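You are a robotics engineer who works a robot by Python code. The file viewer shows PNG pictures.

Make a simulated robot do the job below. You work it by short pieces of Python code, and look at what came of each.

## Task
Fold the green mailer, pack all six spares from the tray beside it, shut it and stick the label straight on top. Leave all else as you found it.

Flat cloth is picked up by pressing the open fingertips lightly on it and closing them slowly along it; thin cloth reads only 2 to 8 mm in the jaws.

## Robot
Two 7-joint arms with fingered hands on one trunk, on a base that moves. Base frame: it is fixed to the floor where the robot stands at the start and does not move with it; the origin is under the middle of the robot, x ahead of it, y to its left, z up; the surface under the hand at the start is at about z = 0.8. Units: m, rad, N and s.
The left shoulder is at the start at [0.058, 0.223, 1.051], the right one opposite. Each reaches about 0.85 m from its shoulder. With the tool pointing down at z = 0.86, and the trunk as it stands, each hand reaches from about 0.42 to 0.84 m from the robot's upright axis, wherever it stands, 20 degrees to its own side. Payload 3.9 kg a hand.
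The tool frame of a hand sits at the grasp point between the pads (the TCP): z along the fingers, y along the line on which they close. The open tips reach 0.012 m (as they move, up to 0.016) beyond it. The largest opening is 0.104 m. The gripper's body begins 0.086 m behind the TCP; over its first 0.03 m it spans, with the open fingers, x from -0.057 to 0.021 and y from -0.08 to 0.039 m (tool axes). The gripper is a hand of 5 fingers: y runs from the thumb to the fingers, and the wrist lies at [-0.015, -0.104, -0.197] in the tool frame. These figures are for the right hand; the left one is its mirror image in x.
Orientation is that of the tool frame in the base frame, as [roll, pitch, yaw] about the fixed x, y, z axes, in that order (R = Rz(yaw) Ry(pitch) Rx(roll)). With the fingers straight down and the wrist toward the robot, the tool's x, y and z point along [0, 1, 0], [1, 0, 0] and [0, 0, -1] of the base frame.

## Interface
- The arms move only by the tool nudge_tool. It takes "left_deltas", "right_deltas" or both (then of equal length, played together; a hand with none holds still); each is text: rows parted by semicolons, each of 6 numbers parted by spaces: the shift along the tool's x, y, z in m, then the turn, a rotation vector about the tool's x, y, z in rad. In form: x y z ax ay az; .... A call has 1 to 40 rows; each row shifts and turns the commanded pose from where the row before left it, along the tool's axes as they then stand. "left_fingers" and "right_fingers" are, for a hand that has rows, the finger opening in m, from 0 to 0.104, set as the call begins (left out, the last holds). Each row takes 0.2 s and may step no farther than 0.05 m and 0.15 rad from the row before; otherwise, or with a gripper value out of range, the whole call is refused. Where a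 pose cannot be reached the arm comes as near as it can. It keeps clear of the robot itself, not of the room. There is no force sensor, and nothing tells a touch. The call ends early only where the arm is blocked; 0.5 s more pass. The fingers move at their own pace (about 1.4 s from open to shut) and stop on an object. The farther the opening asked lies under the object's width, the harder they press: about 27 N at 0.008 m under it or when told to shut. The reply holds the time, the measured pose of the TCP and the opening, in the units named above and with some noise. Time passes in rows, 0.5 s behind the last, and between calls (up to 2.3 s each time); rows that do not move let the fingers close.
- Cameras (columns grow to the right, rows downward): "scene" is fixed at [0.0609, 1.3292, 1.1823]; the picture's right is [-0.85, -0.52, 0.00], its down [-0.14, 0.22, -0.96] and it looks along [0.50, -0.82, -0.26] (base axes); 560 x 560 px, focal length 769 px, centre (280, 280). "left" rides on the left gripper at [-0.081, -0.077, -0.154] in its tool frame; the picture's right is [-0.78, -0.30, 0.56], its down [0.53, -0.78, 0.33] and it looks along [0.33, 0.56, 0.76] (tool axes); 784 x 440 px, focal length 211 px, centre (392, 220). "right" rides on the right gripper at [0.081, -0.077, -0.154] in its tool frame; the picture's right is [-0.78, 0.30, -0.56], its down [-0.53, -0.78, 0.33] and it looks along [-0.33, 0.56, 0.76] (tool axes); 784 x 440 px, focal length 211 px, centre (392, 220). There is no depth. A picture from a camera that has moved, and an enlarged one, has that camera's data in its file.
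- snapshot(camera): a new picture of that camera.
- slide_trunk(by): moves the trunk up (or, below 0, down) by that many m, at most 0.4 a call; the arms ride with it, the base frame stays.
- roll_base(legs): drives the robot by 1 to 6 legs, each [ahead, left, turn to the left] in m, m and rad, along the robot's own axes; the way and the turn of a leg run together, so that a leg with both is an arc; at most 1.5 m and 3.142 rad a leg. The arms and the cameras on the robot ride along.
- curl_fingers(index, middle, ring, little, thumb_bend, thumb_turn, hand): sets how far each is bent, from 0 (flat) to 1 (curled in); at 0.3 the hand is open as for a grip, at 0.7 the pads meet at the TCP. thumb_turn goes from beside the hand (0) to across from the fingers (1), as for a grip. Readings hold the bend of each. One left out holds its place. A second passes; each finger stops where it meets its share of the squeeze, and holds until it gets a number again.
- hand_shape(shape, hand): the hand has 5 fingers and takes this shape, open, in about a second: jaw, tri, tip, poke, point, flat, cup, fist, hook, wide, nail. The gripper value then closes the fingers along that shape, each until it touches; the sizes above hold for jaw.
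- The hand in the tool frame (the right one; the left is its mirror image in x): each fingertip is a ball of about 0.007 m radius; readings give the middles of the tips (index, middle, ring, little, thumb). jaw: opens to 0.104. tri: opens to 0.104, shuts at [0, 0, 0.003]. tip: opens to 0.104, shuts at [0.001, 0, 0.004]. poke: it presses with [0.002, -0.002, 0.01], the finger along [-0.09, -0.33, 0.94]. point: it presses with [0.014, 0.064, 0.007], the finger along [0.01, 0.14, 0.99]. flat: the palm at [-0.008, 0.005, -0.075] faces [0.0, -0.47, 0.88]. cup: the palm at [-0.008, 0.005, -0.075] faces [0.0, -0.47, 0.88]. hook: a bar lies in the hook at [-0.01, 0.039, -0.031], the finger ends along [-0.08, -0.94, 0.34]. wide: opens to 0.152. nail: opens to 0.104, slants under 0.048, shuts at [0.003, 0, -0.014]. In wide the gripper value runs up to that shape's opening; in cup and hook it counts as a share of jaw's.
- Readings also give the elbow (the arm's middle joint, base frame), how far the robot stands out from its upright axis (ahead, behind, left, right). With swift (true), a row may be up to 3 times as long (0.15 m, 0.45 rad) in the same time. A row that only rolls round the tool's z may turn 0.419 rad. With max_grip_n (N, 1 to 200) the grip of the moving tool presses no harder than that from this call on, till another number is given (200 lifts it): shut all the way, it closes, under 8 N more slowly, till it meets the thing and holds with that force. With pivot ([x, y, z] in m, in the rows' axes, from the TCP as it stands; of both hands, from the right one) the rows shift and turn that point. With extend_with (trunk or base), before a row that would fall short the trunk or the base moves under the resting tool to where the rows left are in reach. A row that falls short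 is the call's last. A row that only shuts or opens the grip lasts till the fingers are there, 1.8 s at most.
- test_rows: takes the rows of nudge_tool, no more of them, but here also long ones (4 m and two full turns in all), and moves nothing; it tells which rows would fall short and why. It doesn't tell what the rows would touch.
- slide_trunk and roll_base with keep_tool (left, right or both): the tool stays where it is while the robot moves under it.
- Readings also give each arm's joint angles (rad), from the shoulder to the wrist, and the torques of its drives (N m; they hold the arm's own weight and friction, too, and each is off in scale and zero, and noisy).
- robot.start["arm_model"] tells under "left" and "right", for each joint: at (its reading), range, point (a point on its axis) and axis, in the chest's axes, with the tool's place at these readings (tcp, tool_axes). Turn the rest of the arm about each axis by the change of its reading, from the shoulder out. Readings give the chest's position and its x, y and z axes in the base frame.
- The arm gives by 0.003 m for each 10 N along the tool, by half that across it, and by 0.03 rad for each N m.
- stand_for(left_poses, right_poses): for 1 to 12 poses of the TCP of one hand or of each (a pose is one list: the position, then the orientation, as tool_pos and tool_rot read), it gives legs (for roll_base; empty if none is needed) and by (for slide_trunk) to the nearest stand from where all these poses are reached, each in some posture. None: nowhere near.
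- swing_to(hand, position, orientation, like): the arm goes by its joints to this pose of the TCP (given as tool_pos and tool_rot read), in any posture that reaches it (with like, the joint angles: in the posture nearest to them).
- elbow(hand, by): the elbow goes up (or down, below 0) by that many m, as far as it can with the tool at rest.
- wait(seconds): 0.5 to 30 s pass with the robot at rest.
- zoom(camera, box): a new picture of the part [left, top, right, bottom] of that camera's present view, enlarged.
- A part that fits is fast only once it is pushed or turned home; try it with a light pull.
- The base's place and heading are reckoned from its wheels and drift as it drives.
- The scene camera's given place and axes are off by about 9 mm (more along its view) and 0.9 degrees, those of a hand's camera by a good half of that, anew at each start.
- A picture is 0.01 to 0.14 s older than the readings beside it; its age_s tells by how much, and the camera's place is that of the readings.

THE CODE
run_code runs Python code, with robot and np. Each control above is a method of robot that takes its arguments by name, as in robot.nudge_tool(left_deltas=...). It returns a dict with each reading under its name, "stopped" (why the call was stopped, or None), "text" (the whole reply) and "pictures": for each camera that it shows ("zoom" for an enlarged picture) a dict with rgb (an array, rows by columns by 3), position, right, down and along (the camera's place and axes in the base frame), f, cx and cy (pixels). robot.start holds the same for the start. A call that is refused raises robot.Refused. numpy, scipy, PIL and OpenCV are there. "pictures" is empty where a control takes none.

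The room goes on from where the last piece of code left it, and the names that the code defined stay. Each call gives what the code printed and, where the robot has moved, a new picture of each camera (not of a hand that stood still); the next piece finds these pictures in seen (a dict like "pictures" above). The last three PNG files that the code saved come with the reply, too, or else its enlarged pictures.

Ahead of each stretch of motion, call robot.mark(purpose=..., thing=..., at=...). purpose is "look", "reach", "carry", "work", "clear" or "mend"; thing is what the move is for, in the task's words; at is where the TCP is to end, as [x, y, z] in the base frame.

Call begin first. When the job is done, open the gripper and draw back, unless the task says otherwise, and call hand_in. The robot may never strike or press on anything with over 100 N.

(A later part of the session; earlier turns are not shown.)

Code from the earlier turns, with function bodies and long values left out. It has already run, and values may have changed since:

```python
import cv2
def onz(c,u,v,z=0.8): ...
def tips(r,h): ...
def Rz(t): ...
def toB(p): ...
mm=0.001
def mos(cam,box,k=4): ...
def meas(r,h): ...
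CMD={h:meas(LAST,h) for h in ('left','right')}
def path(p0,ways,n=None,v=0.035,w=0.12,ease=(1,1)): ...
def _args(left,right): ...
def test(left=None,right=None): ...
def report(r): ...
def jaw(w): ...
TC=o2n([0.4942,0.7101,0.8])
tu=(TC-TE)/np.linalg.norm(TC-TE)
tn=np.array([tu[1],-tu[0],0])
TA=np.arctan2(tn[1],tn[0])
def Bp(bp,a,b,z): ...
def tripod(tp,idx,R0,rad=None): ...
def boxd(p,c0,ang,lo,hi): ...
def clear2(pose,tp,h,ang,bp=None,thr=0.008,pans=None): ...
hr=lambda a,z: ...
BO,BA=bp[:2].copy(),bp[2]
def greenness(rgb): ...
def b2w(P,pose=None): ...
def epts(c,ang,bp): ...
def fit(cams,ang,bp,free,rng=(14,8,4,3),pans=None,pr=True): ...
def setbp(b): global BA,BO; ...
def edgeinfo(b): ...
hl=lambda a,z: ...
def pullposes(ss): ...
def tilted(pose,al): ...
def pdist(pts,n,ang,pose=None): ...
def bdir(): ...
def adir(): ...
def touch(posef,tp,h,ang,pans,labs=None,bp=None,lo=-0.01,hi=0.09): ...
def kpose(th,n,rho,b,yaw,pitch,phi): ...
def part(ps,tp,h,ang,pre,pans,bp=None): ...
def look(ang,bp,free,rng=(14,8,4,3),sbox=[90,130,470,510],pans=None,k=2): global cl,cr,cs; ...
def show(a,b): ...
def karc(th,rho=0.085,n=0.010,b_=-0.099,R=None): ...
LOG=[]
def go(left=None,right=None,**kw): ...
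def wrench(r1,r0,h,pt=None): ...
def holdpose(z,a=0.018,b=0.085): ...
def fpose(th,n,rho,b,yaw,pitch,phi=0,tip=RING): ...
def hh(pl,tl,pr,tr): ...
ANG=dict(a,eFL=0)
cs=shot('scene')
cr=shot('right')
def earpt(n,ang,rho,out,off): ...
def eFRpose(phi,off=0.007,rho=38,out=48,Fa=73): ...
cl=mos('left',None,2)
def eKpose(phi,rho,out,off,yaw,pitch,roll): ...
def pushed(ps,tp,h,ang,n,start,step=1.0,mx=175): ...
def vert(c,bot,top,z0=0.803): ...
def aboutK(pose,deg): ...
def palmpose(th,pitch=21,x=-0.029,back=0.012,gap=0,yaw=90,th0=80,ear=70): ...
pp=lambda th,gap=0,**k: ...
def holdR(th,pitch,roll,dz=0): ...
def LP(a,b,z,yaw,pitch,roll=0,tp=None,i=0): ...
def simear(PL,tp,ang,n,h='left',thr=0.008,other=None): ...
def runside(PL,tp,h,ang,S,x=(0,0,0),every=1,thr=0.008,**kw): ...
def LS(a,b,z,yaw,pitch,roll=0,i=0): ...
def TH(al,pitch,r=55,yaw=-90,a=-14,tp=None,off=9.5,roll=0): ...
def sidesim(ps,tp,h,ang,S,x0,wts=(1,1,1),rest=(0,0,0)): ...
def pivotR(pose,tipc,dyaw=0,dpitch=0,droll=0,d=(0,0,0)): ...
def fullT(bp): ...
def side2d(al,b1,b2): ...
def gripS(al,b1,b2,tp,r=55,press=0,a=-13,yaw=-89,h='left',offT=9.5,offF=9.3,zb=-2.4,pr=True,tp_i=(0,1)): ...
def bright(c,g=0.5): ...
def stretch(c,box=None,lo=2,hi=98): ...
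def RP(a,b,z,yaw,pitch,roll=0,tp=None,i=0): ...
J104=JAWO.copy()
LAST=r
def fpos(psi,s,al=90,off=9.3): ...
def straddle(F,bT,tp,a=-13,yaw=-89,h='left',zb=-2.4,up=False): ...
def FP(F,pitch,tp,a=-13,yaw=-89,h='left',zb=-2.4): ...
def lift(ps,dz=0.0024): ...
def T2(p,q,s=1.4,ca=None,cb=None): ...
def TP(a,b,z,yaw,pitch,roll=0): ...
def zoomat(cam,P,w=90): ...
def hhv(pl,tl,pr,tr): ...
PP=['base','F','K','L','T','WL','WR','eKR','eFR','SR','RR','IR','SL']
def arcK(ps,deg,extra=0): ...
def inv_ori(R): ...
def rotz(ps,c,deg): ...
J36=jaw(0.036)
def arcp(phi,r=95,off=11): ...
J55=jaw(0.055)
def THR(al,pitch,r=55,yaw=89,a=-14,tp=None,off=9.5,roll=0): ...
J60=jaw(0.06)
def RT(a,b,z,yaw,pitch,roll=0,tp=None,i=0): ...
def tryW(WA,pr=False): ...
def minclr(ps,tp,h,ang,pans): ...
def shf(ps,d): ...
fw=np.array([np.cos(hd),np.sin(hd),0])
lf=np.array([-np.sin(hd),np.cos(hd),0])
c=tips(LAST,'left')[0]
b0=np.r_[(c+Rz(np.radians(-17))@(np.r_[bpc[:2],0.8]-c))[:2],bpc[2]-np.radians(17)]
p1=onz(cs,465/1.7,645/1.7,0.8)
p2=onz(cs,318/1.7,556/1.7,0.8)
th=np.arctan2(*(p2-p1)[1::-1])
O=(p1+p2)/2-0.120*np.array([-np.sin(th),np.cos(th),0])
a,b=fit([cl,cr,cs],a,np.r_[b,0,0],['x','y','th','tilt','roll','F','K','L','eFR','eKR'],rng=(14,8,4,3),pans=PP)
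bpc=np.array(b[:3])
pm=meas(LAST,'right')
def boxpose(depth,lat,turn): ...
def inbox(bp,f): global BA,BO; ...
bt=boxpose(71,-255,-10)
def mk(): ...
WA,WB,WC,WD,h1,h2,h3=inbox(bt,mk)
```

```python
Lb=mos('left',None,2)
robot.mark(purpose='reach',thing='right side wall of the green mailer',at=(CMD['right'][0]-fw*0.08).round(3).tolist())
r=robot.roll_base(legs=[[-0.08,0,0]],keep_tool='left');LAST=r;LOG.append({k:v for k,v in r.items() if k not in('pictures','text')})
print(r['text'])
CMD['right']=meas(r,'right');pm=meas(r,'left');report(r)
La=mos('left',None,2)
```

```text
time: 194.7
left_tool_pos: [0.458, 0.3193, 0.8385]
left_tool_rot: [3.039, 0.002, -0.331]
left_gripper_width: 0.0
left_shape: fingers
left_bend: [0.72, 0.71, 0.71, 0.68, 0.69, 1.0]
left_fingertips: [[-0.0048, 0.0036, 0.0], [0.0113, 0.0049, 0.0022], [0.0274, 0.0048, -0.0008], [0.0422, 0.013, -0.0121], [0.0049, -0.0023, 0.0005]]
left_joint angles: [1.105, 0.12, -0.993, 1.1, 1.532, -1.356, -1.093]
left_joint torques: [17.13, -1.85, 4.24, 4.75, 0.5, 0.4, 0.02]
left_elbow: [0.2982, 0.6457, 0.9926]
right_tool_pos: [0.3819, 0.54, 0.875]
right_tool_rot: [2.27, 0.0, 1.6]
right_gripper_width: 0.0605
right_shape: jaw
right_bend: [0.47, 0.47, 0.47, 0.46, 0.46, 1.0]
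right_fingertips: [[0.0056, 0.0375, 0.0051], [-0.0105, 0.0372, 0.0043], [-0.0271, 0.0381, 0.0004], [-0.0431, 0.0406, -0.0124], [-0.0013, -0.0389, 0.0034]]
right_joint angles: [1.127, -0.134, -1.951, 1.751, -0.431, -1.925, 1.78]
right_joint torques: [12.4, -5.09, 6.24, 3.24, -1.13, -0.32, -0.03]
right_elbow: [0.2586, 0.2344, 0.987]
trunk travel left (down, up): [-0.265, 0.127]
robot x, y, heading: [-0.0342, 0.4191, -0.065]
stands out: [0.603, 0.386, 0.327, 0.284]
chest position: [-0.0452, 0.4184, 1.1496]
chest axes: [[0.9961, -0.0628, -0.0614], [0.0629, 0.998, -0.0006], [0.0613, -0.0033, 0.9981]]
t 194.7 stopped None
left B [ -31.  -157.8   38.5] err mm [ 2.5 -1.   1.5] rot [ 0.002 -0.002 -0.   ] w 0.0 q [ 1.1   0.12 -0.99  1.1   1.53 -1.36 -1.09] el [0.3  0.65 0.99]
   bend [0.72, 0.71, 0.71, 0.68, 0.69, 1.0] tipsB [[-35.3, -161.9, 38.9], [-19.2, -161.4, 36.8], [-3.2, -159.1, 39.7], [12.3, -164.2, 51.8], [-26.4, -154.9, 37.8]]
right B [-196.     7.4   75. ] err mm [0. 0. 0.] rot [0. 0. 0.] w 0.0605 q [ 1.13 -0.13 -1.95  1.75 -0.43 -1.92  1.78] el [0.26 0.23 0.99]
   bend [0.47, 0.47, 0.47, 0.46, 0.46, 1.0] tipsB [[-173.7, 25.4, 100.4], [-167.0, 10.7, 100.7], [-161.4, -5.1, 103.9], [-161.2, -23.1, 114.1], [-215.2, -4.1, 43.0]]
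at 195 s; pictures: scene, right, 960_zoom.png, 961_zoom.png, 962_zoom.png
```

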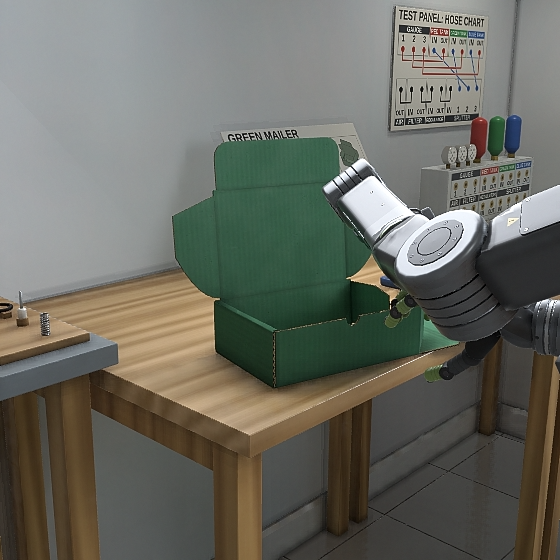

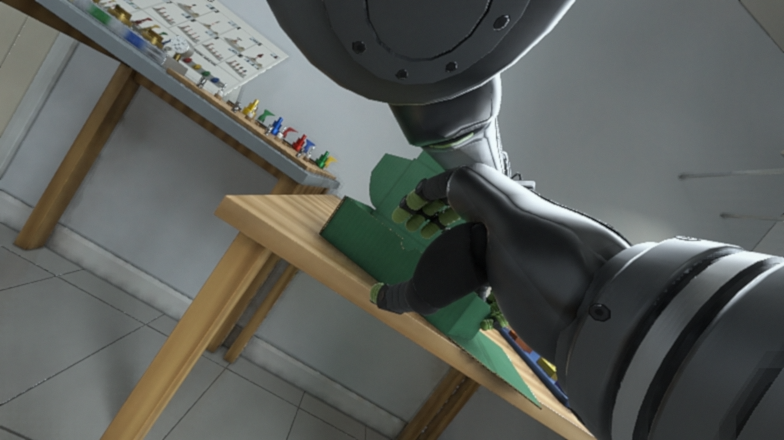

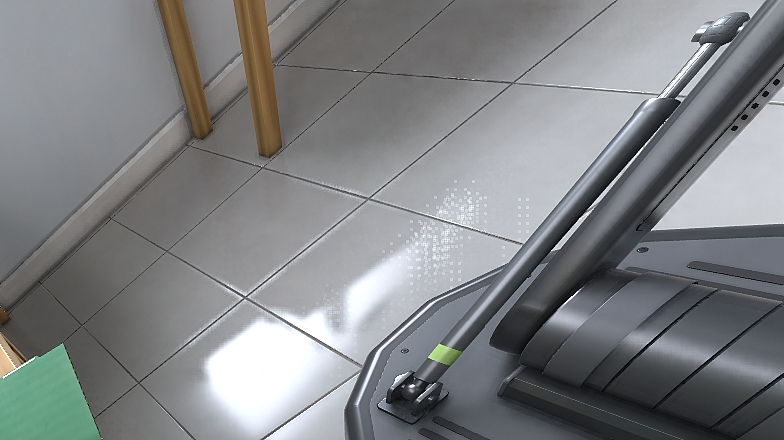

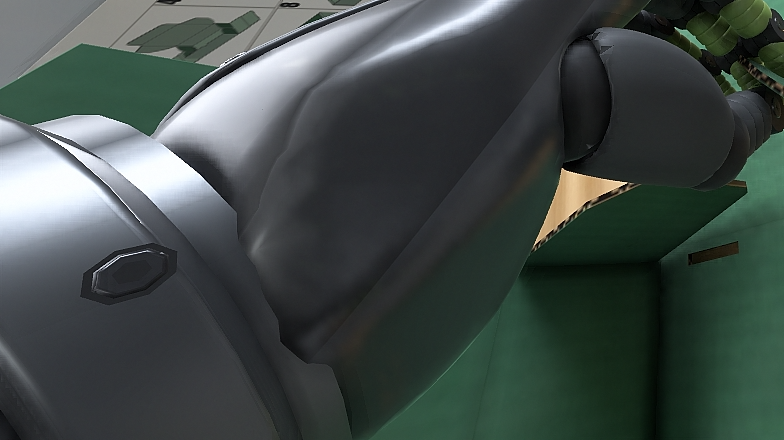

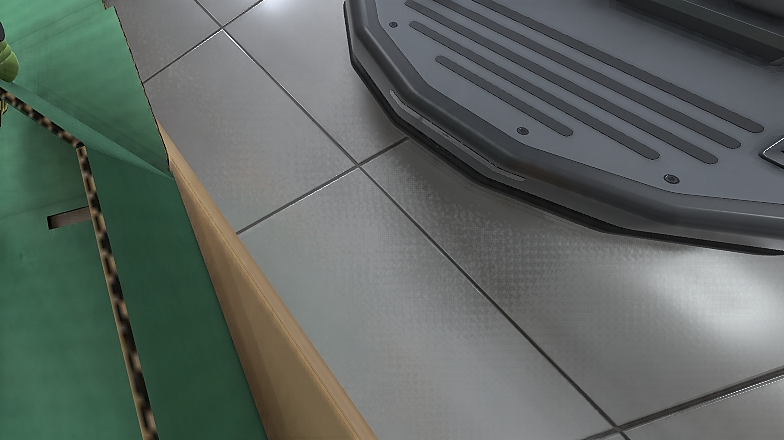

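```python
g0_=cv2.cvtColor(Lb['rgb'],cv2.COLOR_RGB2GRAY);g1_=cv2.cvtColor(La['rgb'],cv2.COLOR_RGB2GRAY)
def flow(mask_poly,z):
    m=np.zeros_like(g0_);cv2.fillPoly(m,[np.array(mask_poly,np.int32)],255)
    p=cv2.goodFeaturesToTrack(g0_,80,0.02,6,mask=m);q,st,er=cv2.calcOpticalFlowPyrLK(g0_,g1_,p,None,winSize=(21,21),maxLevel=3)
    p,q=p[st[:,0]==1,0],q[st[:,0]==1,0]
    A_=np.array([onz(Lb,*u,z) for u in p]);B_=np.array([onz(La,*u,z) for u in q]);d=(B_-A_)*1000
    print(len(p),'at',A_.mean(0).round(2),'shift mm',np.median(d,0).round(1),'sd',d.std(0).round(1));return A_,B_
flow([(560,320),(650,210),(720,310),(680,345),(620,320)],0.815)
flow([(900,230),(1020,150),(1150,200),(1050,330),(950,340)],0.0)
flow([(950,480),(1070,480),(1200,750),(1100,800)],0.0)
a,b=look(ANG,bpc,['x','y','th','F','K','L','eFR','eKR'],pans=PP)
for nm,cc in (('left',[cl]),('right',[cr]),('scene',[cs])):
    print(nm,end=' ');fit(cc,a,b,['x','y','th'],pans=PP)
```

```text
45 at [ 0.45 -0.05  0.82] shift mm [-0.5 -5.2  0. ] sd [42.3 20.8  0. ]
33 at [-0.25 -0.29  0.  ] shift mm [  0.8 -10.2   0. ] sd [27.9 30.   0. ]
78 at [0.35 0.34 0.  ] shift mm [-98.1  -8.8   0. ] sd [36.4 39.   0. ]
fit {'x': 0.5577, 'y': 0.4464, 'th': -0.455, 'F': 91.4, 'K': 83.9, 'L': 0.1, 'eFR': 25.4, 'eKR': 74.8} n 846 inl 465 med 0.85
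centre depth 113.3 lateral -239.8 turn vs table -14.2
left fit {'x': 0.5565, 'y': 0.444, 'th': -0.4559} n 146 inl 94 med 0.49
right fit {'x': 0.5595, 'y': 0.4475, 'th': -0.4616} n 260 inl 161 med 0.72
scene fit {'x': 0.5585, 'y': 0.4452, 'th': -0.4545} n 449 inl 270 med 0.57
at 195 s; pictures: a.png, b.png, c.png
```

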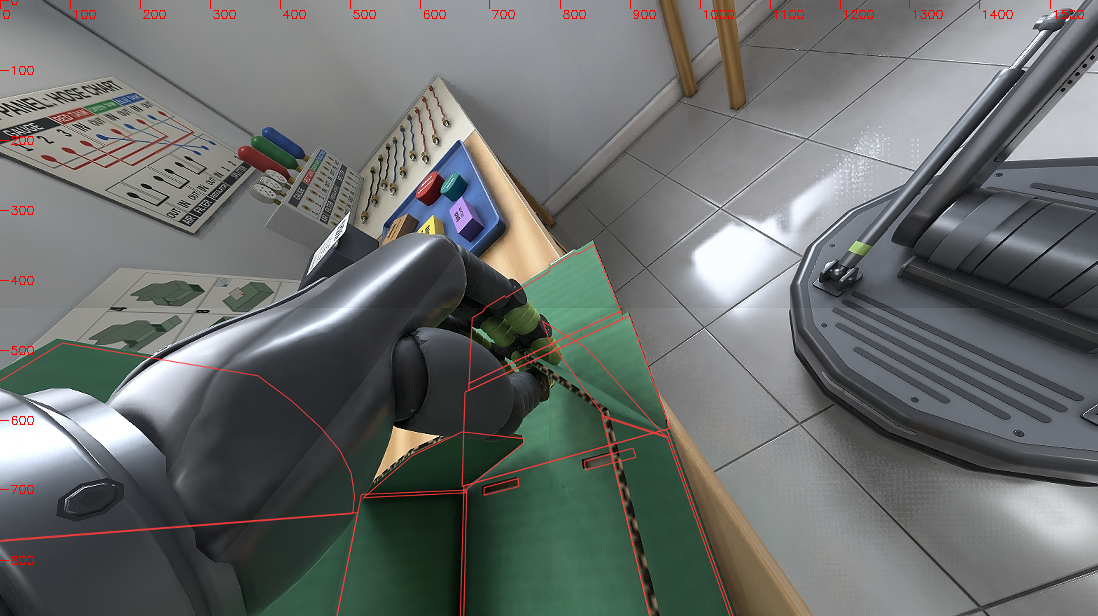

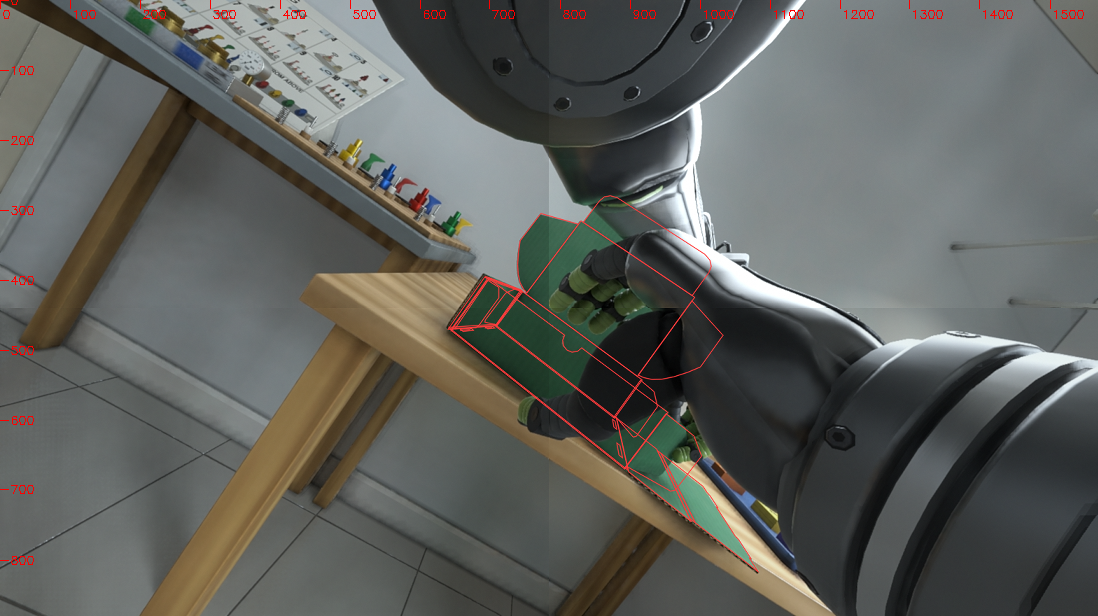

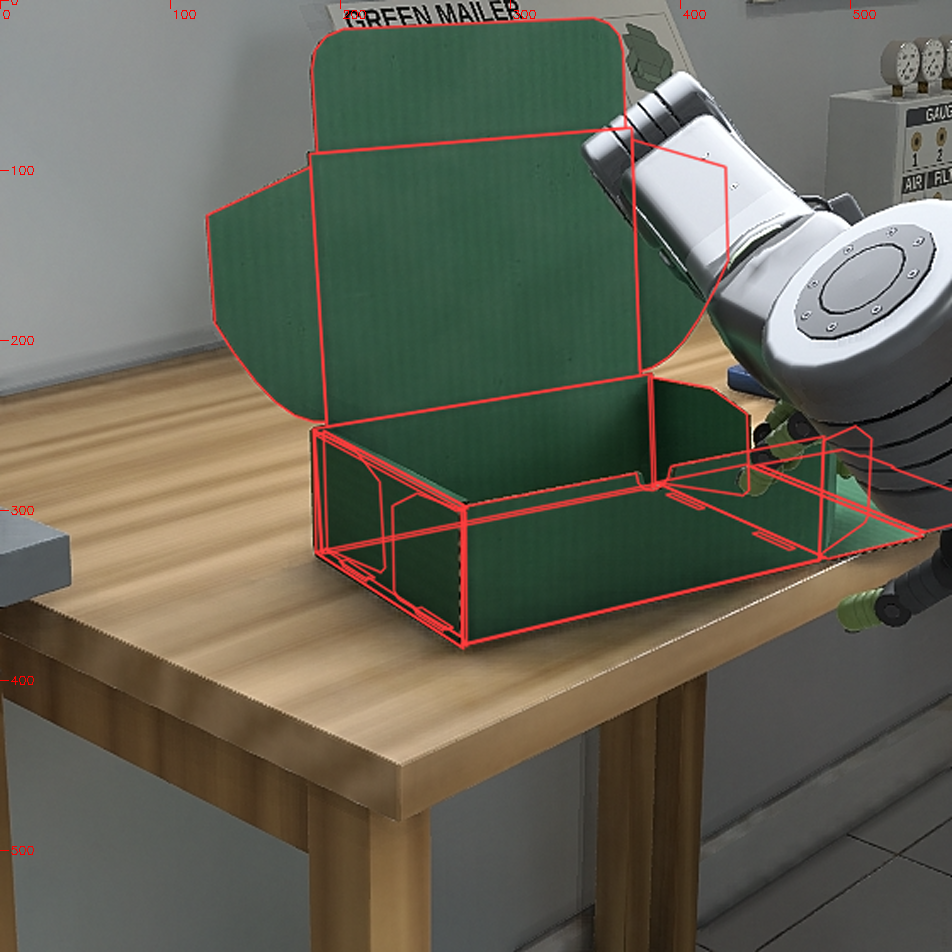

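```python
bpc=np.array([0.5572,0.4452,-0.4555]);setbp(bpc);ANG.update(F=88,K=84.5,L=0,eFR=46,eKR=75)
print(inv_ori(CMD['left'][1]),toB(CMD['left'][0])*1000)
st=LP(-11,-58,4.5,-98,0.5,0,J104,4)
t=toB(st[0])*1000;print(t,(toB(st[0]+(J104*[-1,1,1])@st[1].T)*1000).round(0))
W=[TP(-30,-146,38,-88,4),TP(t[0]-2,t[1]-6,28,-97,1),st]
PL=[CMD['left']]*2+path(CMD['left'],W,n=8)
for i,ps in enumerate(PL):
    tp=jaw(min(0.104,0.015*(i+1)))
    print((toB(ps[0])*1000).round(0),clear2(lift(ps,0.002),tp,'left',ANG,thr=0.008),hh(ps,tp,CMD['right'],J60))
test(PL,None)
```

```text
[-83.   6.   0.] [ -36.2207 -155.7494   37.    ]
[ -18.7556 -116.7764    6.6174] [[ -33. -173.    4.]
 [ -16. -176.    3.]
 [   1. -180.    7.]
 [  16. -179.   26.]
 [ -11.  -58.    4.]]
[ -36. -156.   37.] ['eFR:middle3- -3.7'] camera-little1 46
[ -36. -156.   37.] ['eFR:middle3- 2.9'] camera-little1 46
[ -35. -154.   38.] [] camera-little1 49
[ -32. -149.   38.] [] camera-little1 53
[ -28. -143.   38.] [] camera-ring1 57
[ -25. -135.   36.] [] camera-ring1 59
[ -22. -127.   31.] ['eFR:index2- 4.4'] camera-ring1 62
[ -20. -121.   25.] ['eFR:index2- -2.1'] camera-ring1 63
[ -19. -118.   13.] ['base:thumb3+ 2.2', 'eFR:index1- -8.8', 'SR:middle3+ 1.1', 'RR:middle3+ 7.3', 'table:middle3 3.8'] camera-ring2 58
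[ -19. -117.    7.] ['base:thumb3+ -4.2', 'eFR:index1+ -9.6', 'SR:middle3+ -5.5', 'RR:ring3+ 4.1', 'table:middle3 -2.8'] camera-ring2 56
every row is in reach
left fingertips at the last pose, as now bent (base frame): [[0.483, 0.346, 0.809], [0.496, 0.336, 0.807], [0.51, 0.327, 0.81], [0.517, 0.312, 0.821], [0.495, 0.346, 0.809]]
at 195 s; pictures: scene
```

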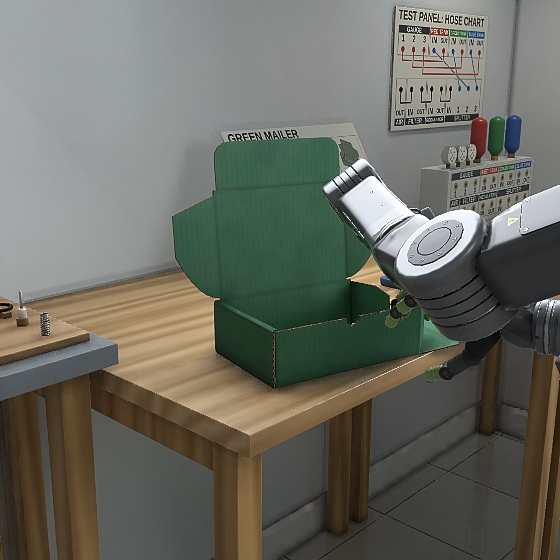

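```python
st=LP(-11,-60,4.5,-98,0.5,0,J104,4);t=toB(st[0])*1000
W=[TP(-29,-147,33,-90,3),TP(t[0]-3,t[1]-16,17,-97,1),TP(t[0],t[1]-1,15,-98,0.5),st]
PL=[CMD['left']]*2+path(CMD['left'],W,n=9)
_=simear([lift(p,0.002) for p in path(CMD['left'],W,v=0.005,w=0.05)][3:],J104,ANG,'eFR',thr=0.004)
robot.mark(purpose='mend',thing='green mailer',at=st[0].round(3).tolist())
r=go(PL,None,left_fingers=0.104)
a,b=look({**ANG,'eFR':58},bpc,['x','y','th','F','K','L','eFR','eKR'],pans=PP)
```

```text
[ -35. -204.   34.] eFR 46.0 index2 -1 22.5 at [63. 86.] [] 
[ -34. -201.   30.] eFR 46.0 index2 -1 18.8 at [63. 84.] [] 
[ -34. -198.   25.] eFR 46.0 index1 -1 14.5 at [66. 80.] [] 
[ -35. -195.   20.] eFR 46.0 index1 -1 10.1 at [61. 78.] [] 
[ -35. -192.   17.] eFR 46.0 index1 -1 6.4 at [59. 76.] [] 
[ -34. -187.   16.] eFR 46.0 index1 -1 1.9 at [58. 74.] [] 
[ -33. -181.   16.] eFR 50.0 index1 -1 0.8 at [61. 69.] [] 
[ -33. -177.   15.] eFR 54.0 index1 -1 0.8 at [64. 65.] ['SR:middle3+ 3.3'] 
[ -33. -176.   13.] eFR 56.0 index1 -1 0.6 at [65. 63.] ['base:thumb3+ 2.1', 'SR:middle3+ 0.9', 'table:middle3 3.6'] 
[ -33. -175.    8.] eFR 58.0 index1 -1 0.0 at [64. 62.] ['base:thumb3+ -2.0', 'SR:middle3+ -3.3', 'RR:ring3+ 3.9', 'table:middle3 -0.6'] 
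[ -33. -175.    6.] eFR 60.0 index1 -1 0.7 at [66. 60.] ['base:thumb3+ -4.2', 'SR:middle3+ -5.5', 'RR:ring3+ 2.5', 'table:middle3 -2.8'] 
t 199.1 stopped None
left B [ -15.2 -119.8   12.6] err mm [ 3.5 -1.   6. ] rot [-0.008  0.004  0.001] w 0.1027 q [ 1.23 -0.03 -1.03  0.65  1.56 -1.52 -1.56] el [0.31 0.59 1.03]
   bend [0.32, 0.3, 0.3, 0.3, 0.3, 0.97] tipsB [[-28.5, -174.5, 10.3], [-12.4, -180.5, 11.2], [4.6, -183.6, 14.0], [20.6, -182.8, 32.6], [-7.5, -62.1, 9.1]]
right B [-200.3    6.5   75.2] err mm [-1.1 -1.6  0.2] rot [-0.003 -0.001 -0.   ] w 0.0605 q [ 1.13 -0.13 -1.95  1.75 -0.43 -1.92  1.78] el [0.26 0.23 0.99]
   bend [0.47, 0.47, 0.47, 0.46, 0.46, 1.0] tipsB [[-178.1, 24.4, 100.7], [-171.3, 9.8, 101.0], [-165.8, -6.0, 104.2], [-165.6, -24.0, 114.3], [-219.4, -5.1, 43.2]]
EXTRA ["left joints allow a turn about the tool's z of: [0.175, -1.222]"]
fit {'x': 0.5588, 'y': 0.4443, 'th': -0.4259, 'F': 88.8, 'K': 85.8, 'L': -2.0, 'eFR': 58.4, 'eKR': 77.1} n 838 inl 438 med 0.94
centre depth 114.8 lateral -241.7 turn vs table -12.5
at 199 s; pictures: scene, left, a.png, b.png, c.png
```

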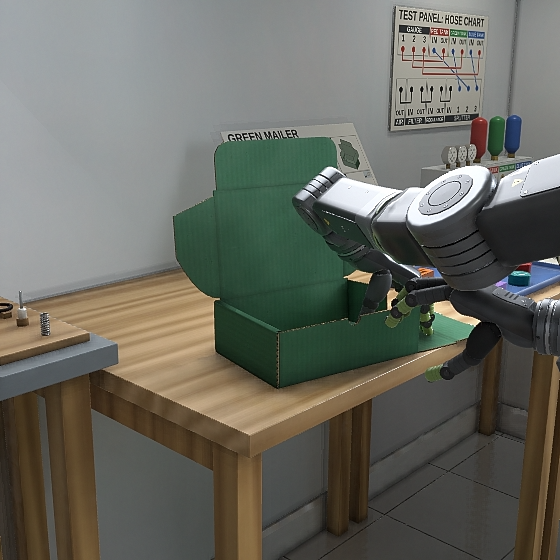

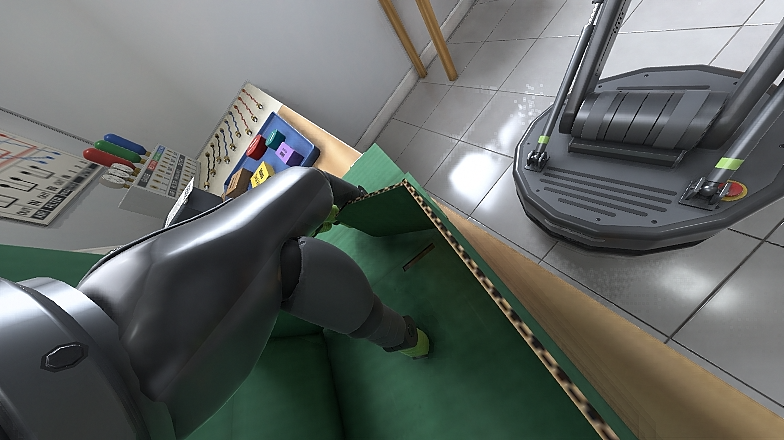

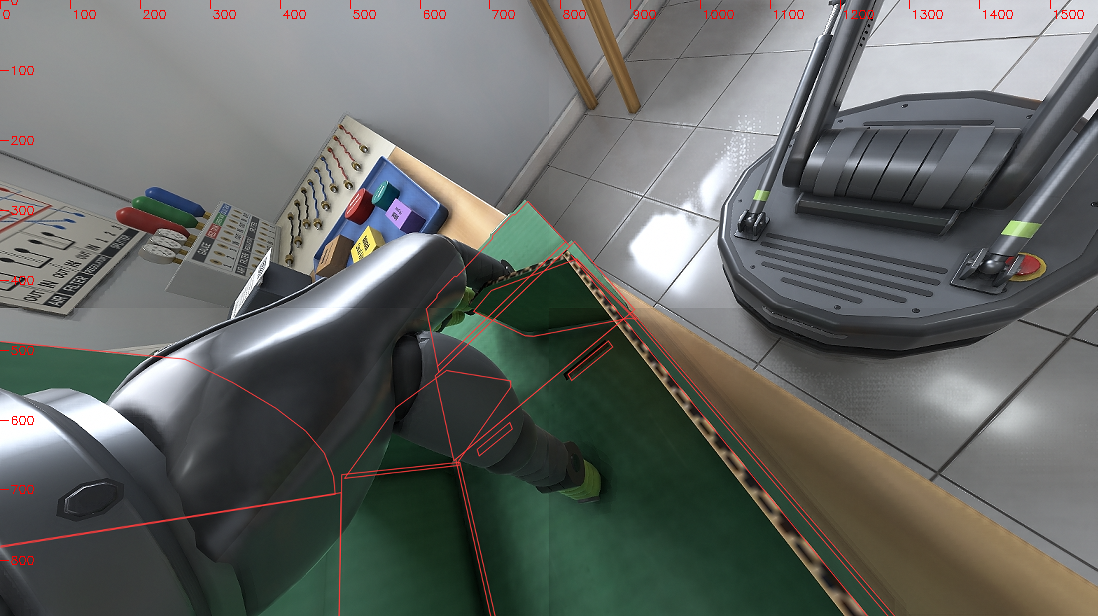

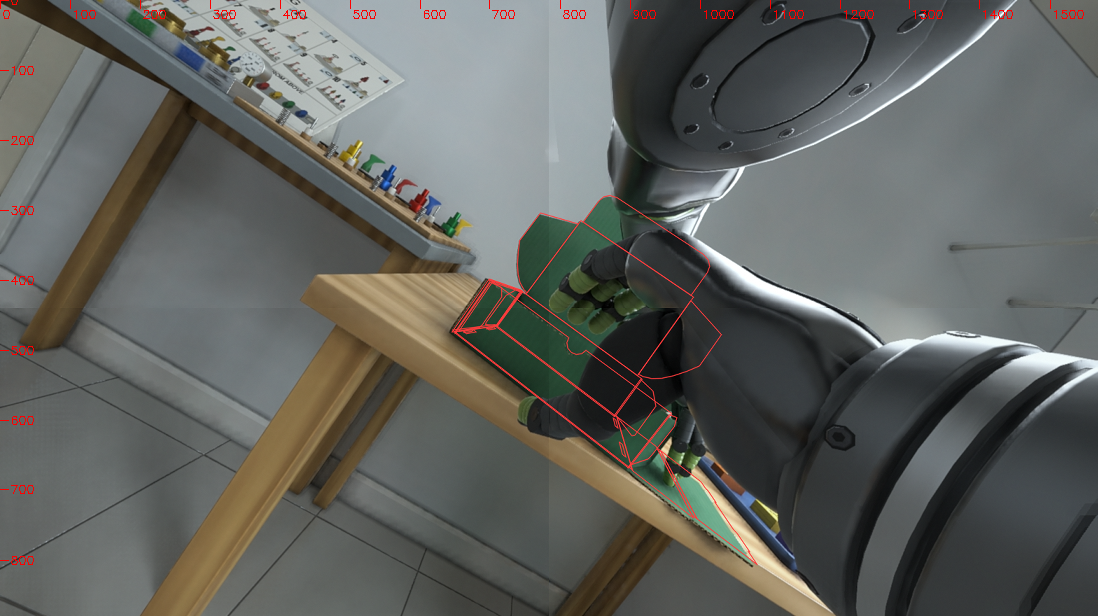

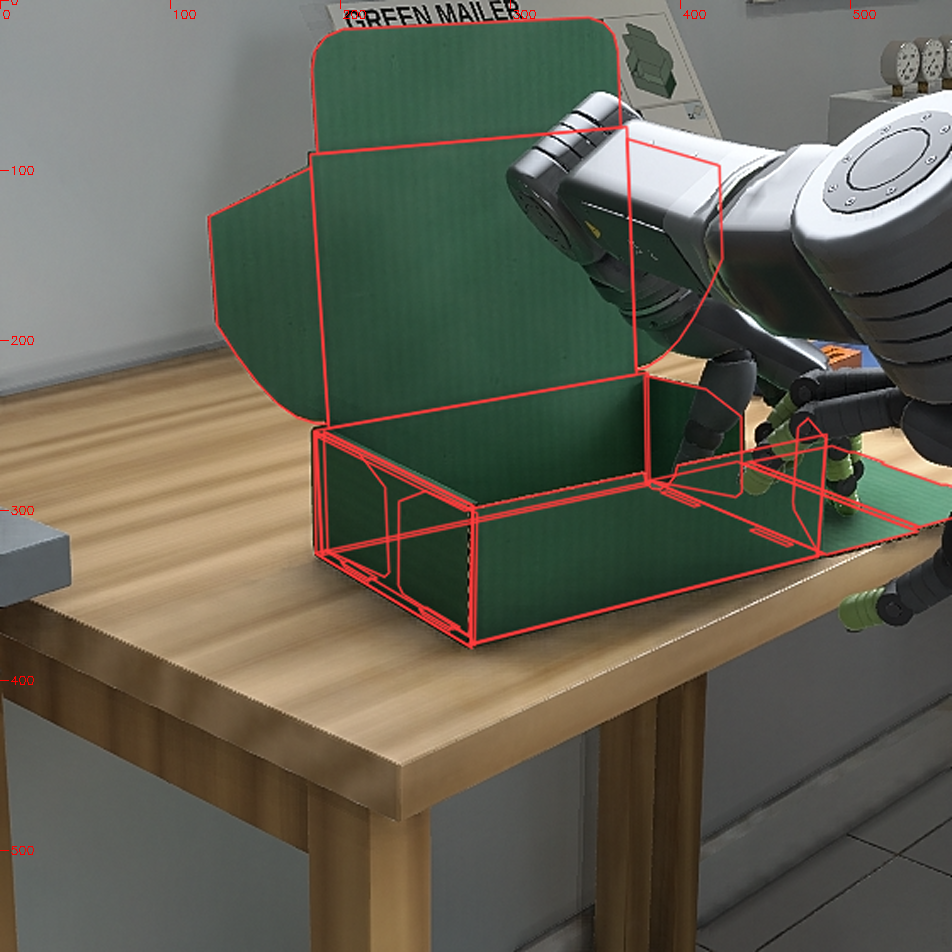

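```python
bpc=np.array(b);setbp(bpc);ANG.update(F=88,K=85,L=-1.5,eFR=58,eKR=77)
def carry(ps,b0,b1):
    Q=Rz(b1[2]-b0[2]);return (np.r_[b1[:2],0.8]+Q@(ps[0]-np.r_[b0[:2],0.8]),Q@ps[1])
bt=boxpose(70,-250,-10)
d1=carry(CMD['left'],bpc,bt)
def pivotL(pose,tip,dpitch=0,dyaw=0,d=(0,0,0)): return pivotR(pose,np.array(tip)*[-1,1,1],dyaw=dyaw,dpitch=dpitch,d=d)
d2=pivotL(d1,J104[4]+[0,0,0.009],dpitch=6.5)
def mk():
    und=RT(-64,-230,-50,75,63,0,J60,2)
    return [TP(-175,-100,55,52,32),TP(-155,-220,15,70,36),RT(-116,-240,-48,75,60,0,J60,2),und]
WA=inbox(bt,mk)
PR=path(CMD['right'],WA,v=0.042,w=0.135)
PL=path(CMD['left'],[d1],n=7)+path(d1,[d2],n=3);PL+=[d2]*(len(PR)-len(PL))
def chk():
    for pl_,ps in zip(PL,PR): print((toB(ps[0])*1000).round(0),clear2(ps,J60,'right',ANG,thr=0.015),hh(pl_,J104,ps,J60))
    print((toB(d2[0]+(J104*[-1,1,1])@d2[1].T)*1000).round(0),clear2(lift(d2,0.006),J104,'left',ANG,thr=0.012))
inbox(bt,chk)
_=test(PL,PR)
```

```text
[-161.   27.   75.] [] camera-ring2 54
[-168.    3.   73.] [] camera-ring2 51
[-173.  -28.   69.] [] camera-ring1 52
[-176.  -59.   63.] [] camera-middle1 58
[-175.  -92.   57.] [] camera-middle1 68
[-172. -130.   49.] [] palm-little3 70
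[-164. -174.   37.] [] index1-little3 64
[-157. -211.   22.] [] index1-little3 67
[-153. -228.    1.] [] index3-ring3 72
[-151. -238.  -35.] [] index3-ring2 78
[-149. -246.  -69.] [] index3-ring2 93
[-144. -252.  -81.] [] index3-ring2 101
[-113. -245.  -83.] [] index3-ring2 81
[ -95. -239.  -83.] ['IR:ring1- 8.0'] index3-ring2 71
[[ -39. -172.   17.]
 [ -23. -176.   16.]
 [  -6. -179.   20.]
 [   9. -177.   39.]
 [ -14.  -58.    4.]] ['base:thumb3+ -0.3', 'eFR:index1- 0.5', 'SR:middle3+ 11.8', 'table:thumb3 2.4']
every row is in reach
left fingertips at the last pose, as now bent (base frame): [[0.414, 0.299, 0.818], [0.426, 0.287, 0.82], [0.441, 0.278, 0.823], [0.457, 0.274, 0.841], [0.479, 0.393, 0.806]]
right fingertips at the last pose, as now bent (base frame): [[0.343, 0.277, 0.748], [0.356, 0.267, 0.748], [0.367, 0.255, 0.75], [0.374, 0.238, 0.758], [0.327, 0.245, 0.681]]
at 199 s; pictures: scene
```

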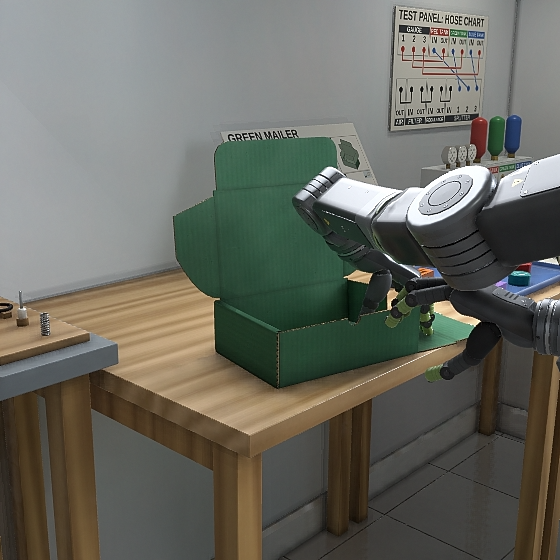

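```python
robot.mark(purpose='mend',thing='green mailer',at=d2[0].round(3).tolist())
r=go(PL,PR)
a,b=look(ANG,bt,['x','y','th','F','K','L','eFR','eKR'],pans=PP)
```

```text
t 203.1 stopped None
left B [ -56.6 -136.9   17.5] err mm [ 4.  -1.7  4.3] rot [ 0.014 -0.002  0.002] w 0.0946 q [ 1.12  0.12 -1.03  0.98  1.63 -1.47 -1.38] el [0.3  0.64 1.  ]
   bend [0.31, 0.3, 0.3, 0.3, 0.38, 0.98] tipsB [[-69.1, -191.8, 20.4], [-52.9, -197.2, 19.5], [-35.8, -200.0, 24.3], [-19.5, -197.4, 42.5], [-49.1, -78.9, 10.5]]
right B [-125.7 -261.7  -84.4] err mm [ 0.7 -0.4 -0.9] rot [0.001 0.    0.001] w 0.0607 q [ 1.02  0.75 -2.34  1.39 -1.95 -1.34  3.02] el [ 0.16 -0.03  1.  ]
   bend [0.47, 0.47, 0.47, 0.46, 0.46, 1.0] tipsB [[-126.5, -239.4, -53.3], [-110.9, -243.7, -53.2], [-95.4, -250.3, -50.7], [-82.0, -263.8, -42.6], [-127.6, -276.3, -120.6]]
EXTRA ["left joints allow a turn about the tool's z of: [0.698, -4.189]", "right joints allow a turn about the tool's z of: [0.0, -1.745]"]
fit {'x': 0.5423, 'y': 0.4346, 'th': -0.474, 'F': 76.0, 'K': 81.9, 'L': 2.6, 'eFR': 42.9, 'eKR': 92.6} n 663 inl 374 med 0.82
centre depth 100.6 lateral -254.5 turn vs table -15.3
at 205 s; pictures: scene, right, left, a.png, b.png, c.png
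```

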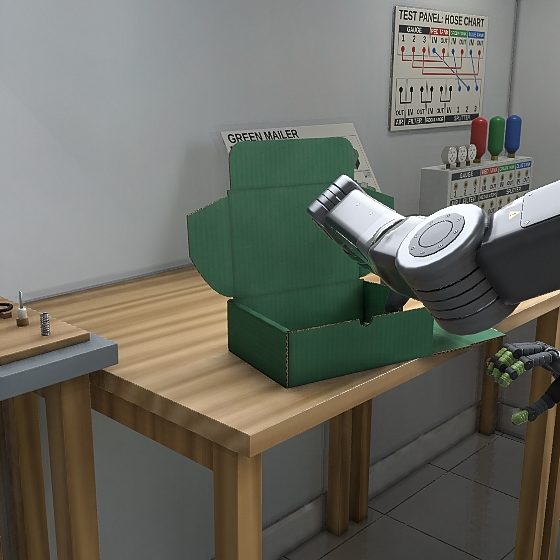

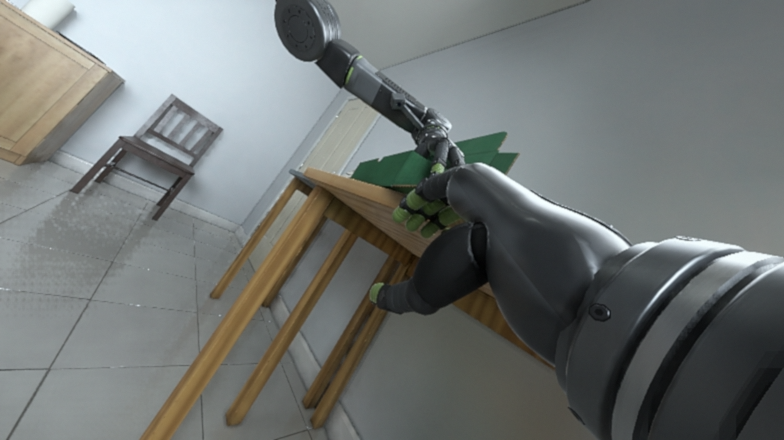

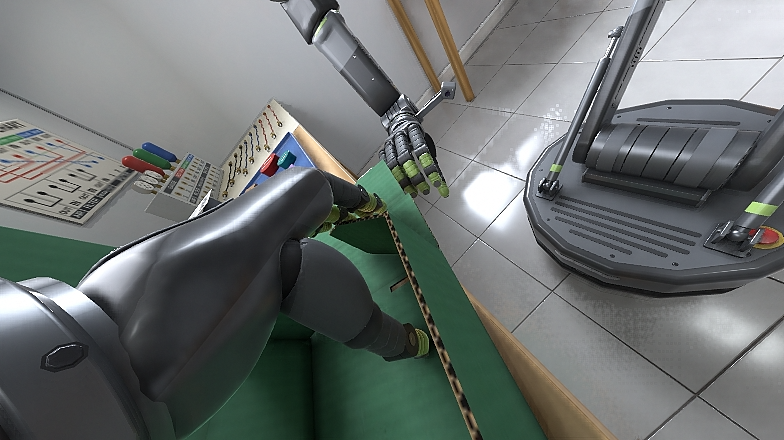

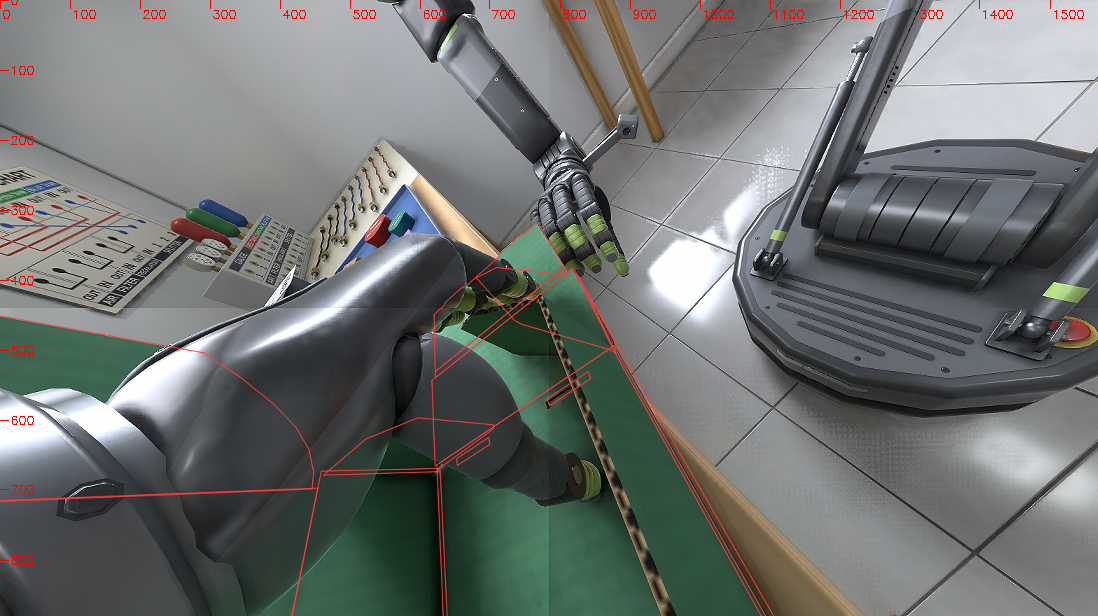

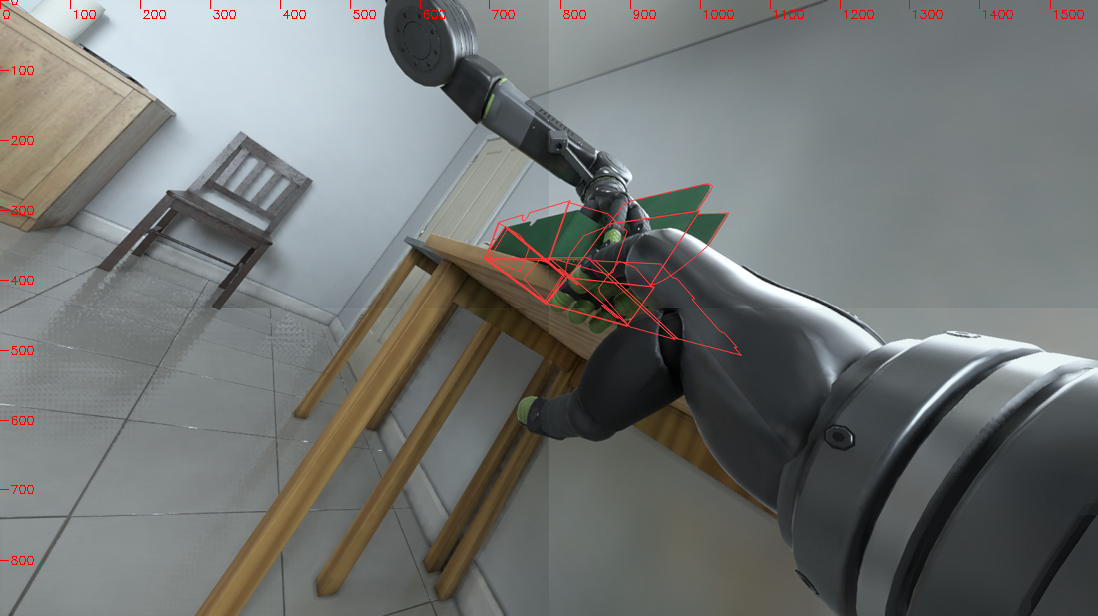

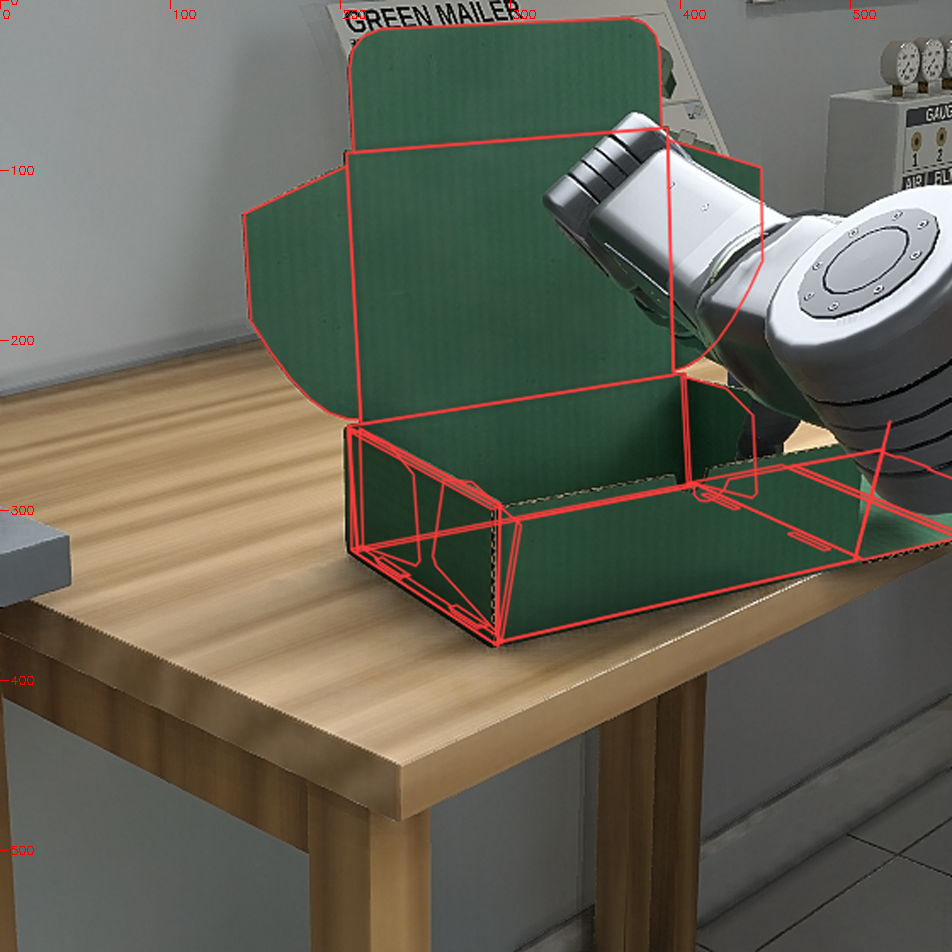

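```python
a,b=fit([cl,cr,cs],{**ANG,'F':89,'K':85,'L':-1,'eFR':72,'eKR':80},b,['x','y','th','F','K','L','eFR','eKR'],pans=PP,rng=(10,6,4,3));show(a,b);edgeinfo(b)
bpc=np.array(b);setbp(bpc);ANG.update(a);report(LAST)
def mk2():
    WB=[RT(-56,-236,-46,78,63,0,J60,2),RT(-56,-230,0,78,63,0,J60,2),RT(-66,-205,45,78,62),RT(-50,-186,72,80,59),RT(-40,-172,84,82,56)]
    WC=[RT(-26,-150,100,85,54,0,J55),THR(72,52),THR(89,48),THR(89,38)]
    WD=[FP(fpos(105,27),25,J36,yaw=89,h='right',zb=0),FP([80,44],8,J36,yaw=89,h='right',zb=0),FP([82,18],2,J36,yaw=89,h='right',zb=0)]
    return WB,WC,WD
WB,WC,WD=mk2()
seq=path(CMD['right'],WB,n=12)+path(WB[-1],WC,n=8)+path(WC[-1],WD,n=8)
_=test(None,seq)
```

```text
fit {'x': 0.5428, 'y': 0.4351, 'th': -0.4745, 'F': 90.9, 'K': 83.9, 'L': -0.0, 'eFR': 63.8, 'eKR': 79.7} n 804 inl 471 med 0.78
centre depth 101.0 lateral -253.9 turn vs table -15.3
t 203.1 stopped None
left B [ -39.8 -124.1   17.5] err mm [ 4.  -1.5  4.3] rot [ 0.014 -0.002  0.002] w 0.0946 q [ 1.12  0.12 -1.03  0.98  1.63 -1.47 -1.38] el [0.3  0.64 1.  ]
   bend [0.31, 0.3, 0.3, 0.3, 0.38, 0.98] tipsB [[-49.7, -179.5, 20.4], [-33.2, -184.1, 19.5], [-16.0, -186.1, 24.3], [0.1, -182.7, 42.5], [-35.2, -65.8, 10.5]]
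right B [-102.8 -252.1  -84.4] err mm [ 0.7 -0.4 -0.9] rot [0.001 0.    0.001] w 0.0607 q [ 1.02  0.75 -2.34  1.39 -1.95 -1.34  3.02] el [ 0.16 -0.03  1.  ]
   bend [0.47, 0.47, 0.47, 0.46, 0.46, 1.0] tipsB [[-104.7, -229.8, -53.3], [-88.9, -233.4, -53.2], [-73.1, -239.2, -50.7], [-59.0, -252.0, -42.6], [-104.0, -266.7, -120.6]]
F [83.8 75.9] pitch 25 thumb [ -16.6 -130.1   55.8]
F [80 44] pitch 8 thumb [ -16.6 -130.1   38.3]
F [82 18] pitch 2 thumb [ -16.6 -132.4   17.5]
right hand would fall short: row 11, 13, 14, 15, 16 (row 11: joint 3, 7 at its end (1 is at the shoulder); short by 0.012 m and 0.035 rad; another posture of the arm reaches the last pose; with extend_with the robot looks for a place from which the rows are in reach)
right fingertips at the last pose, as now bent (base frame): [[0.491, 0.382, 0.819], [0.506, 0.374, 0.819], [0.521, 0.367, 0.823], [0.536, 0.361, 0.835], [0.462, 0.312, 0.817]]
at 207 s; pictures: scene, a.png, b.png, c.png
```

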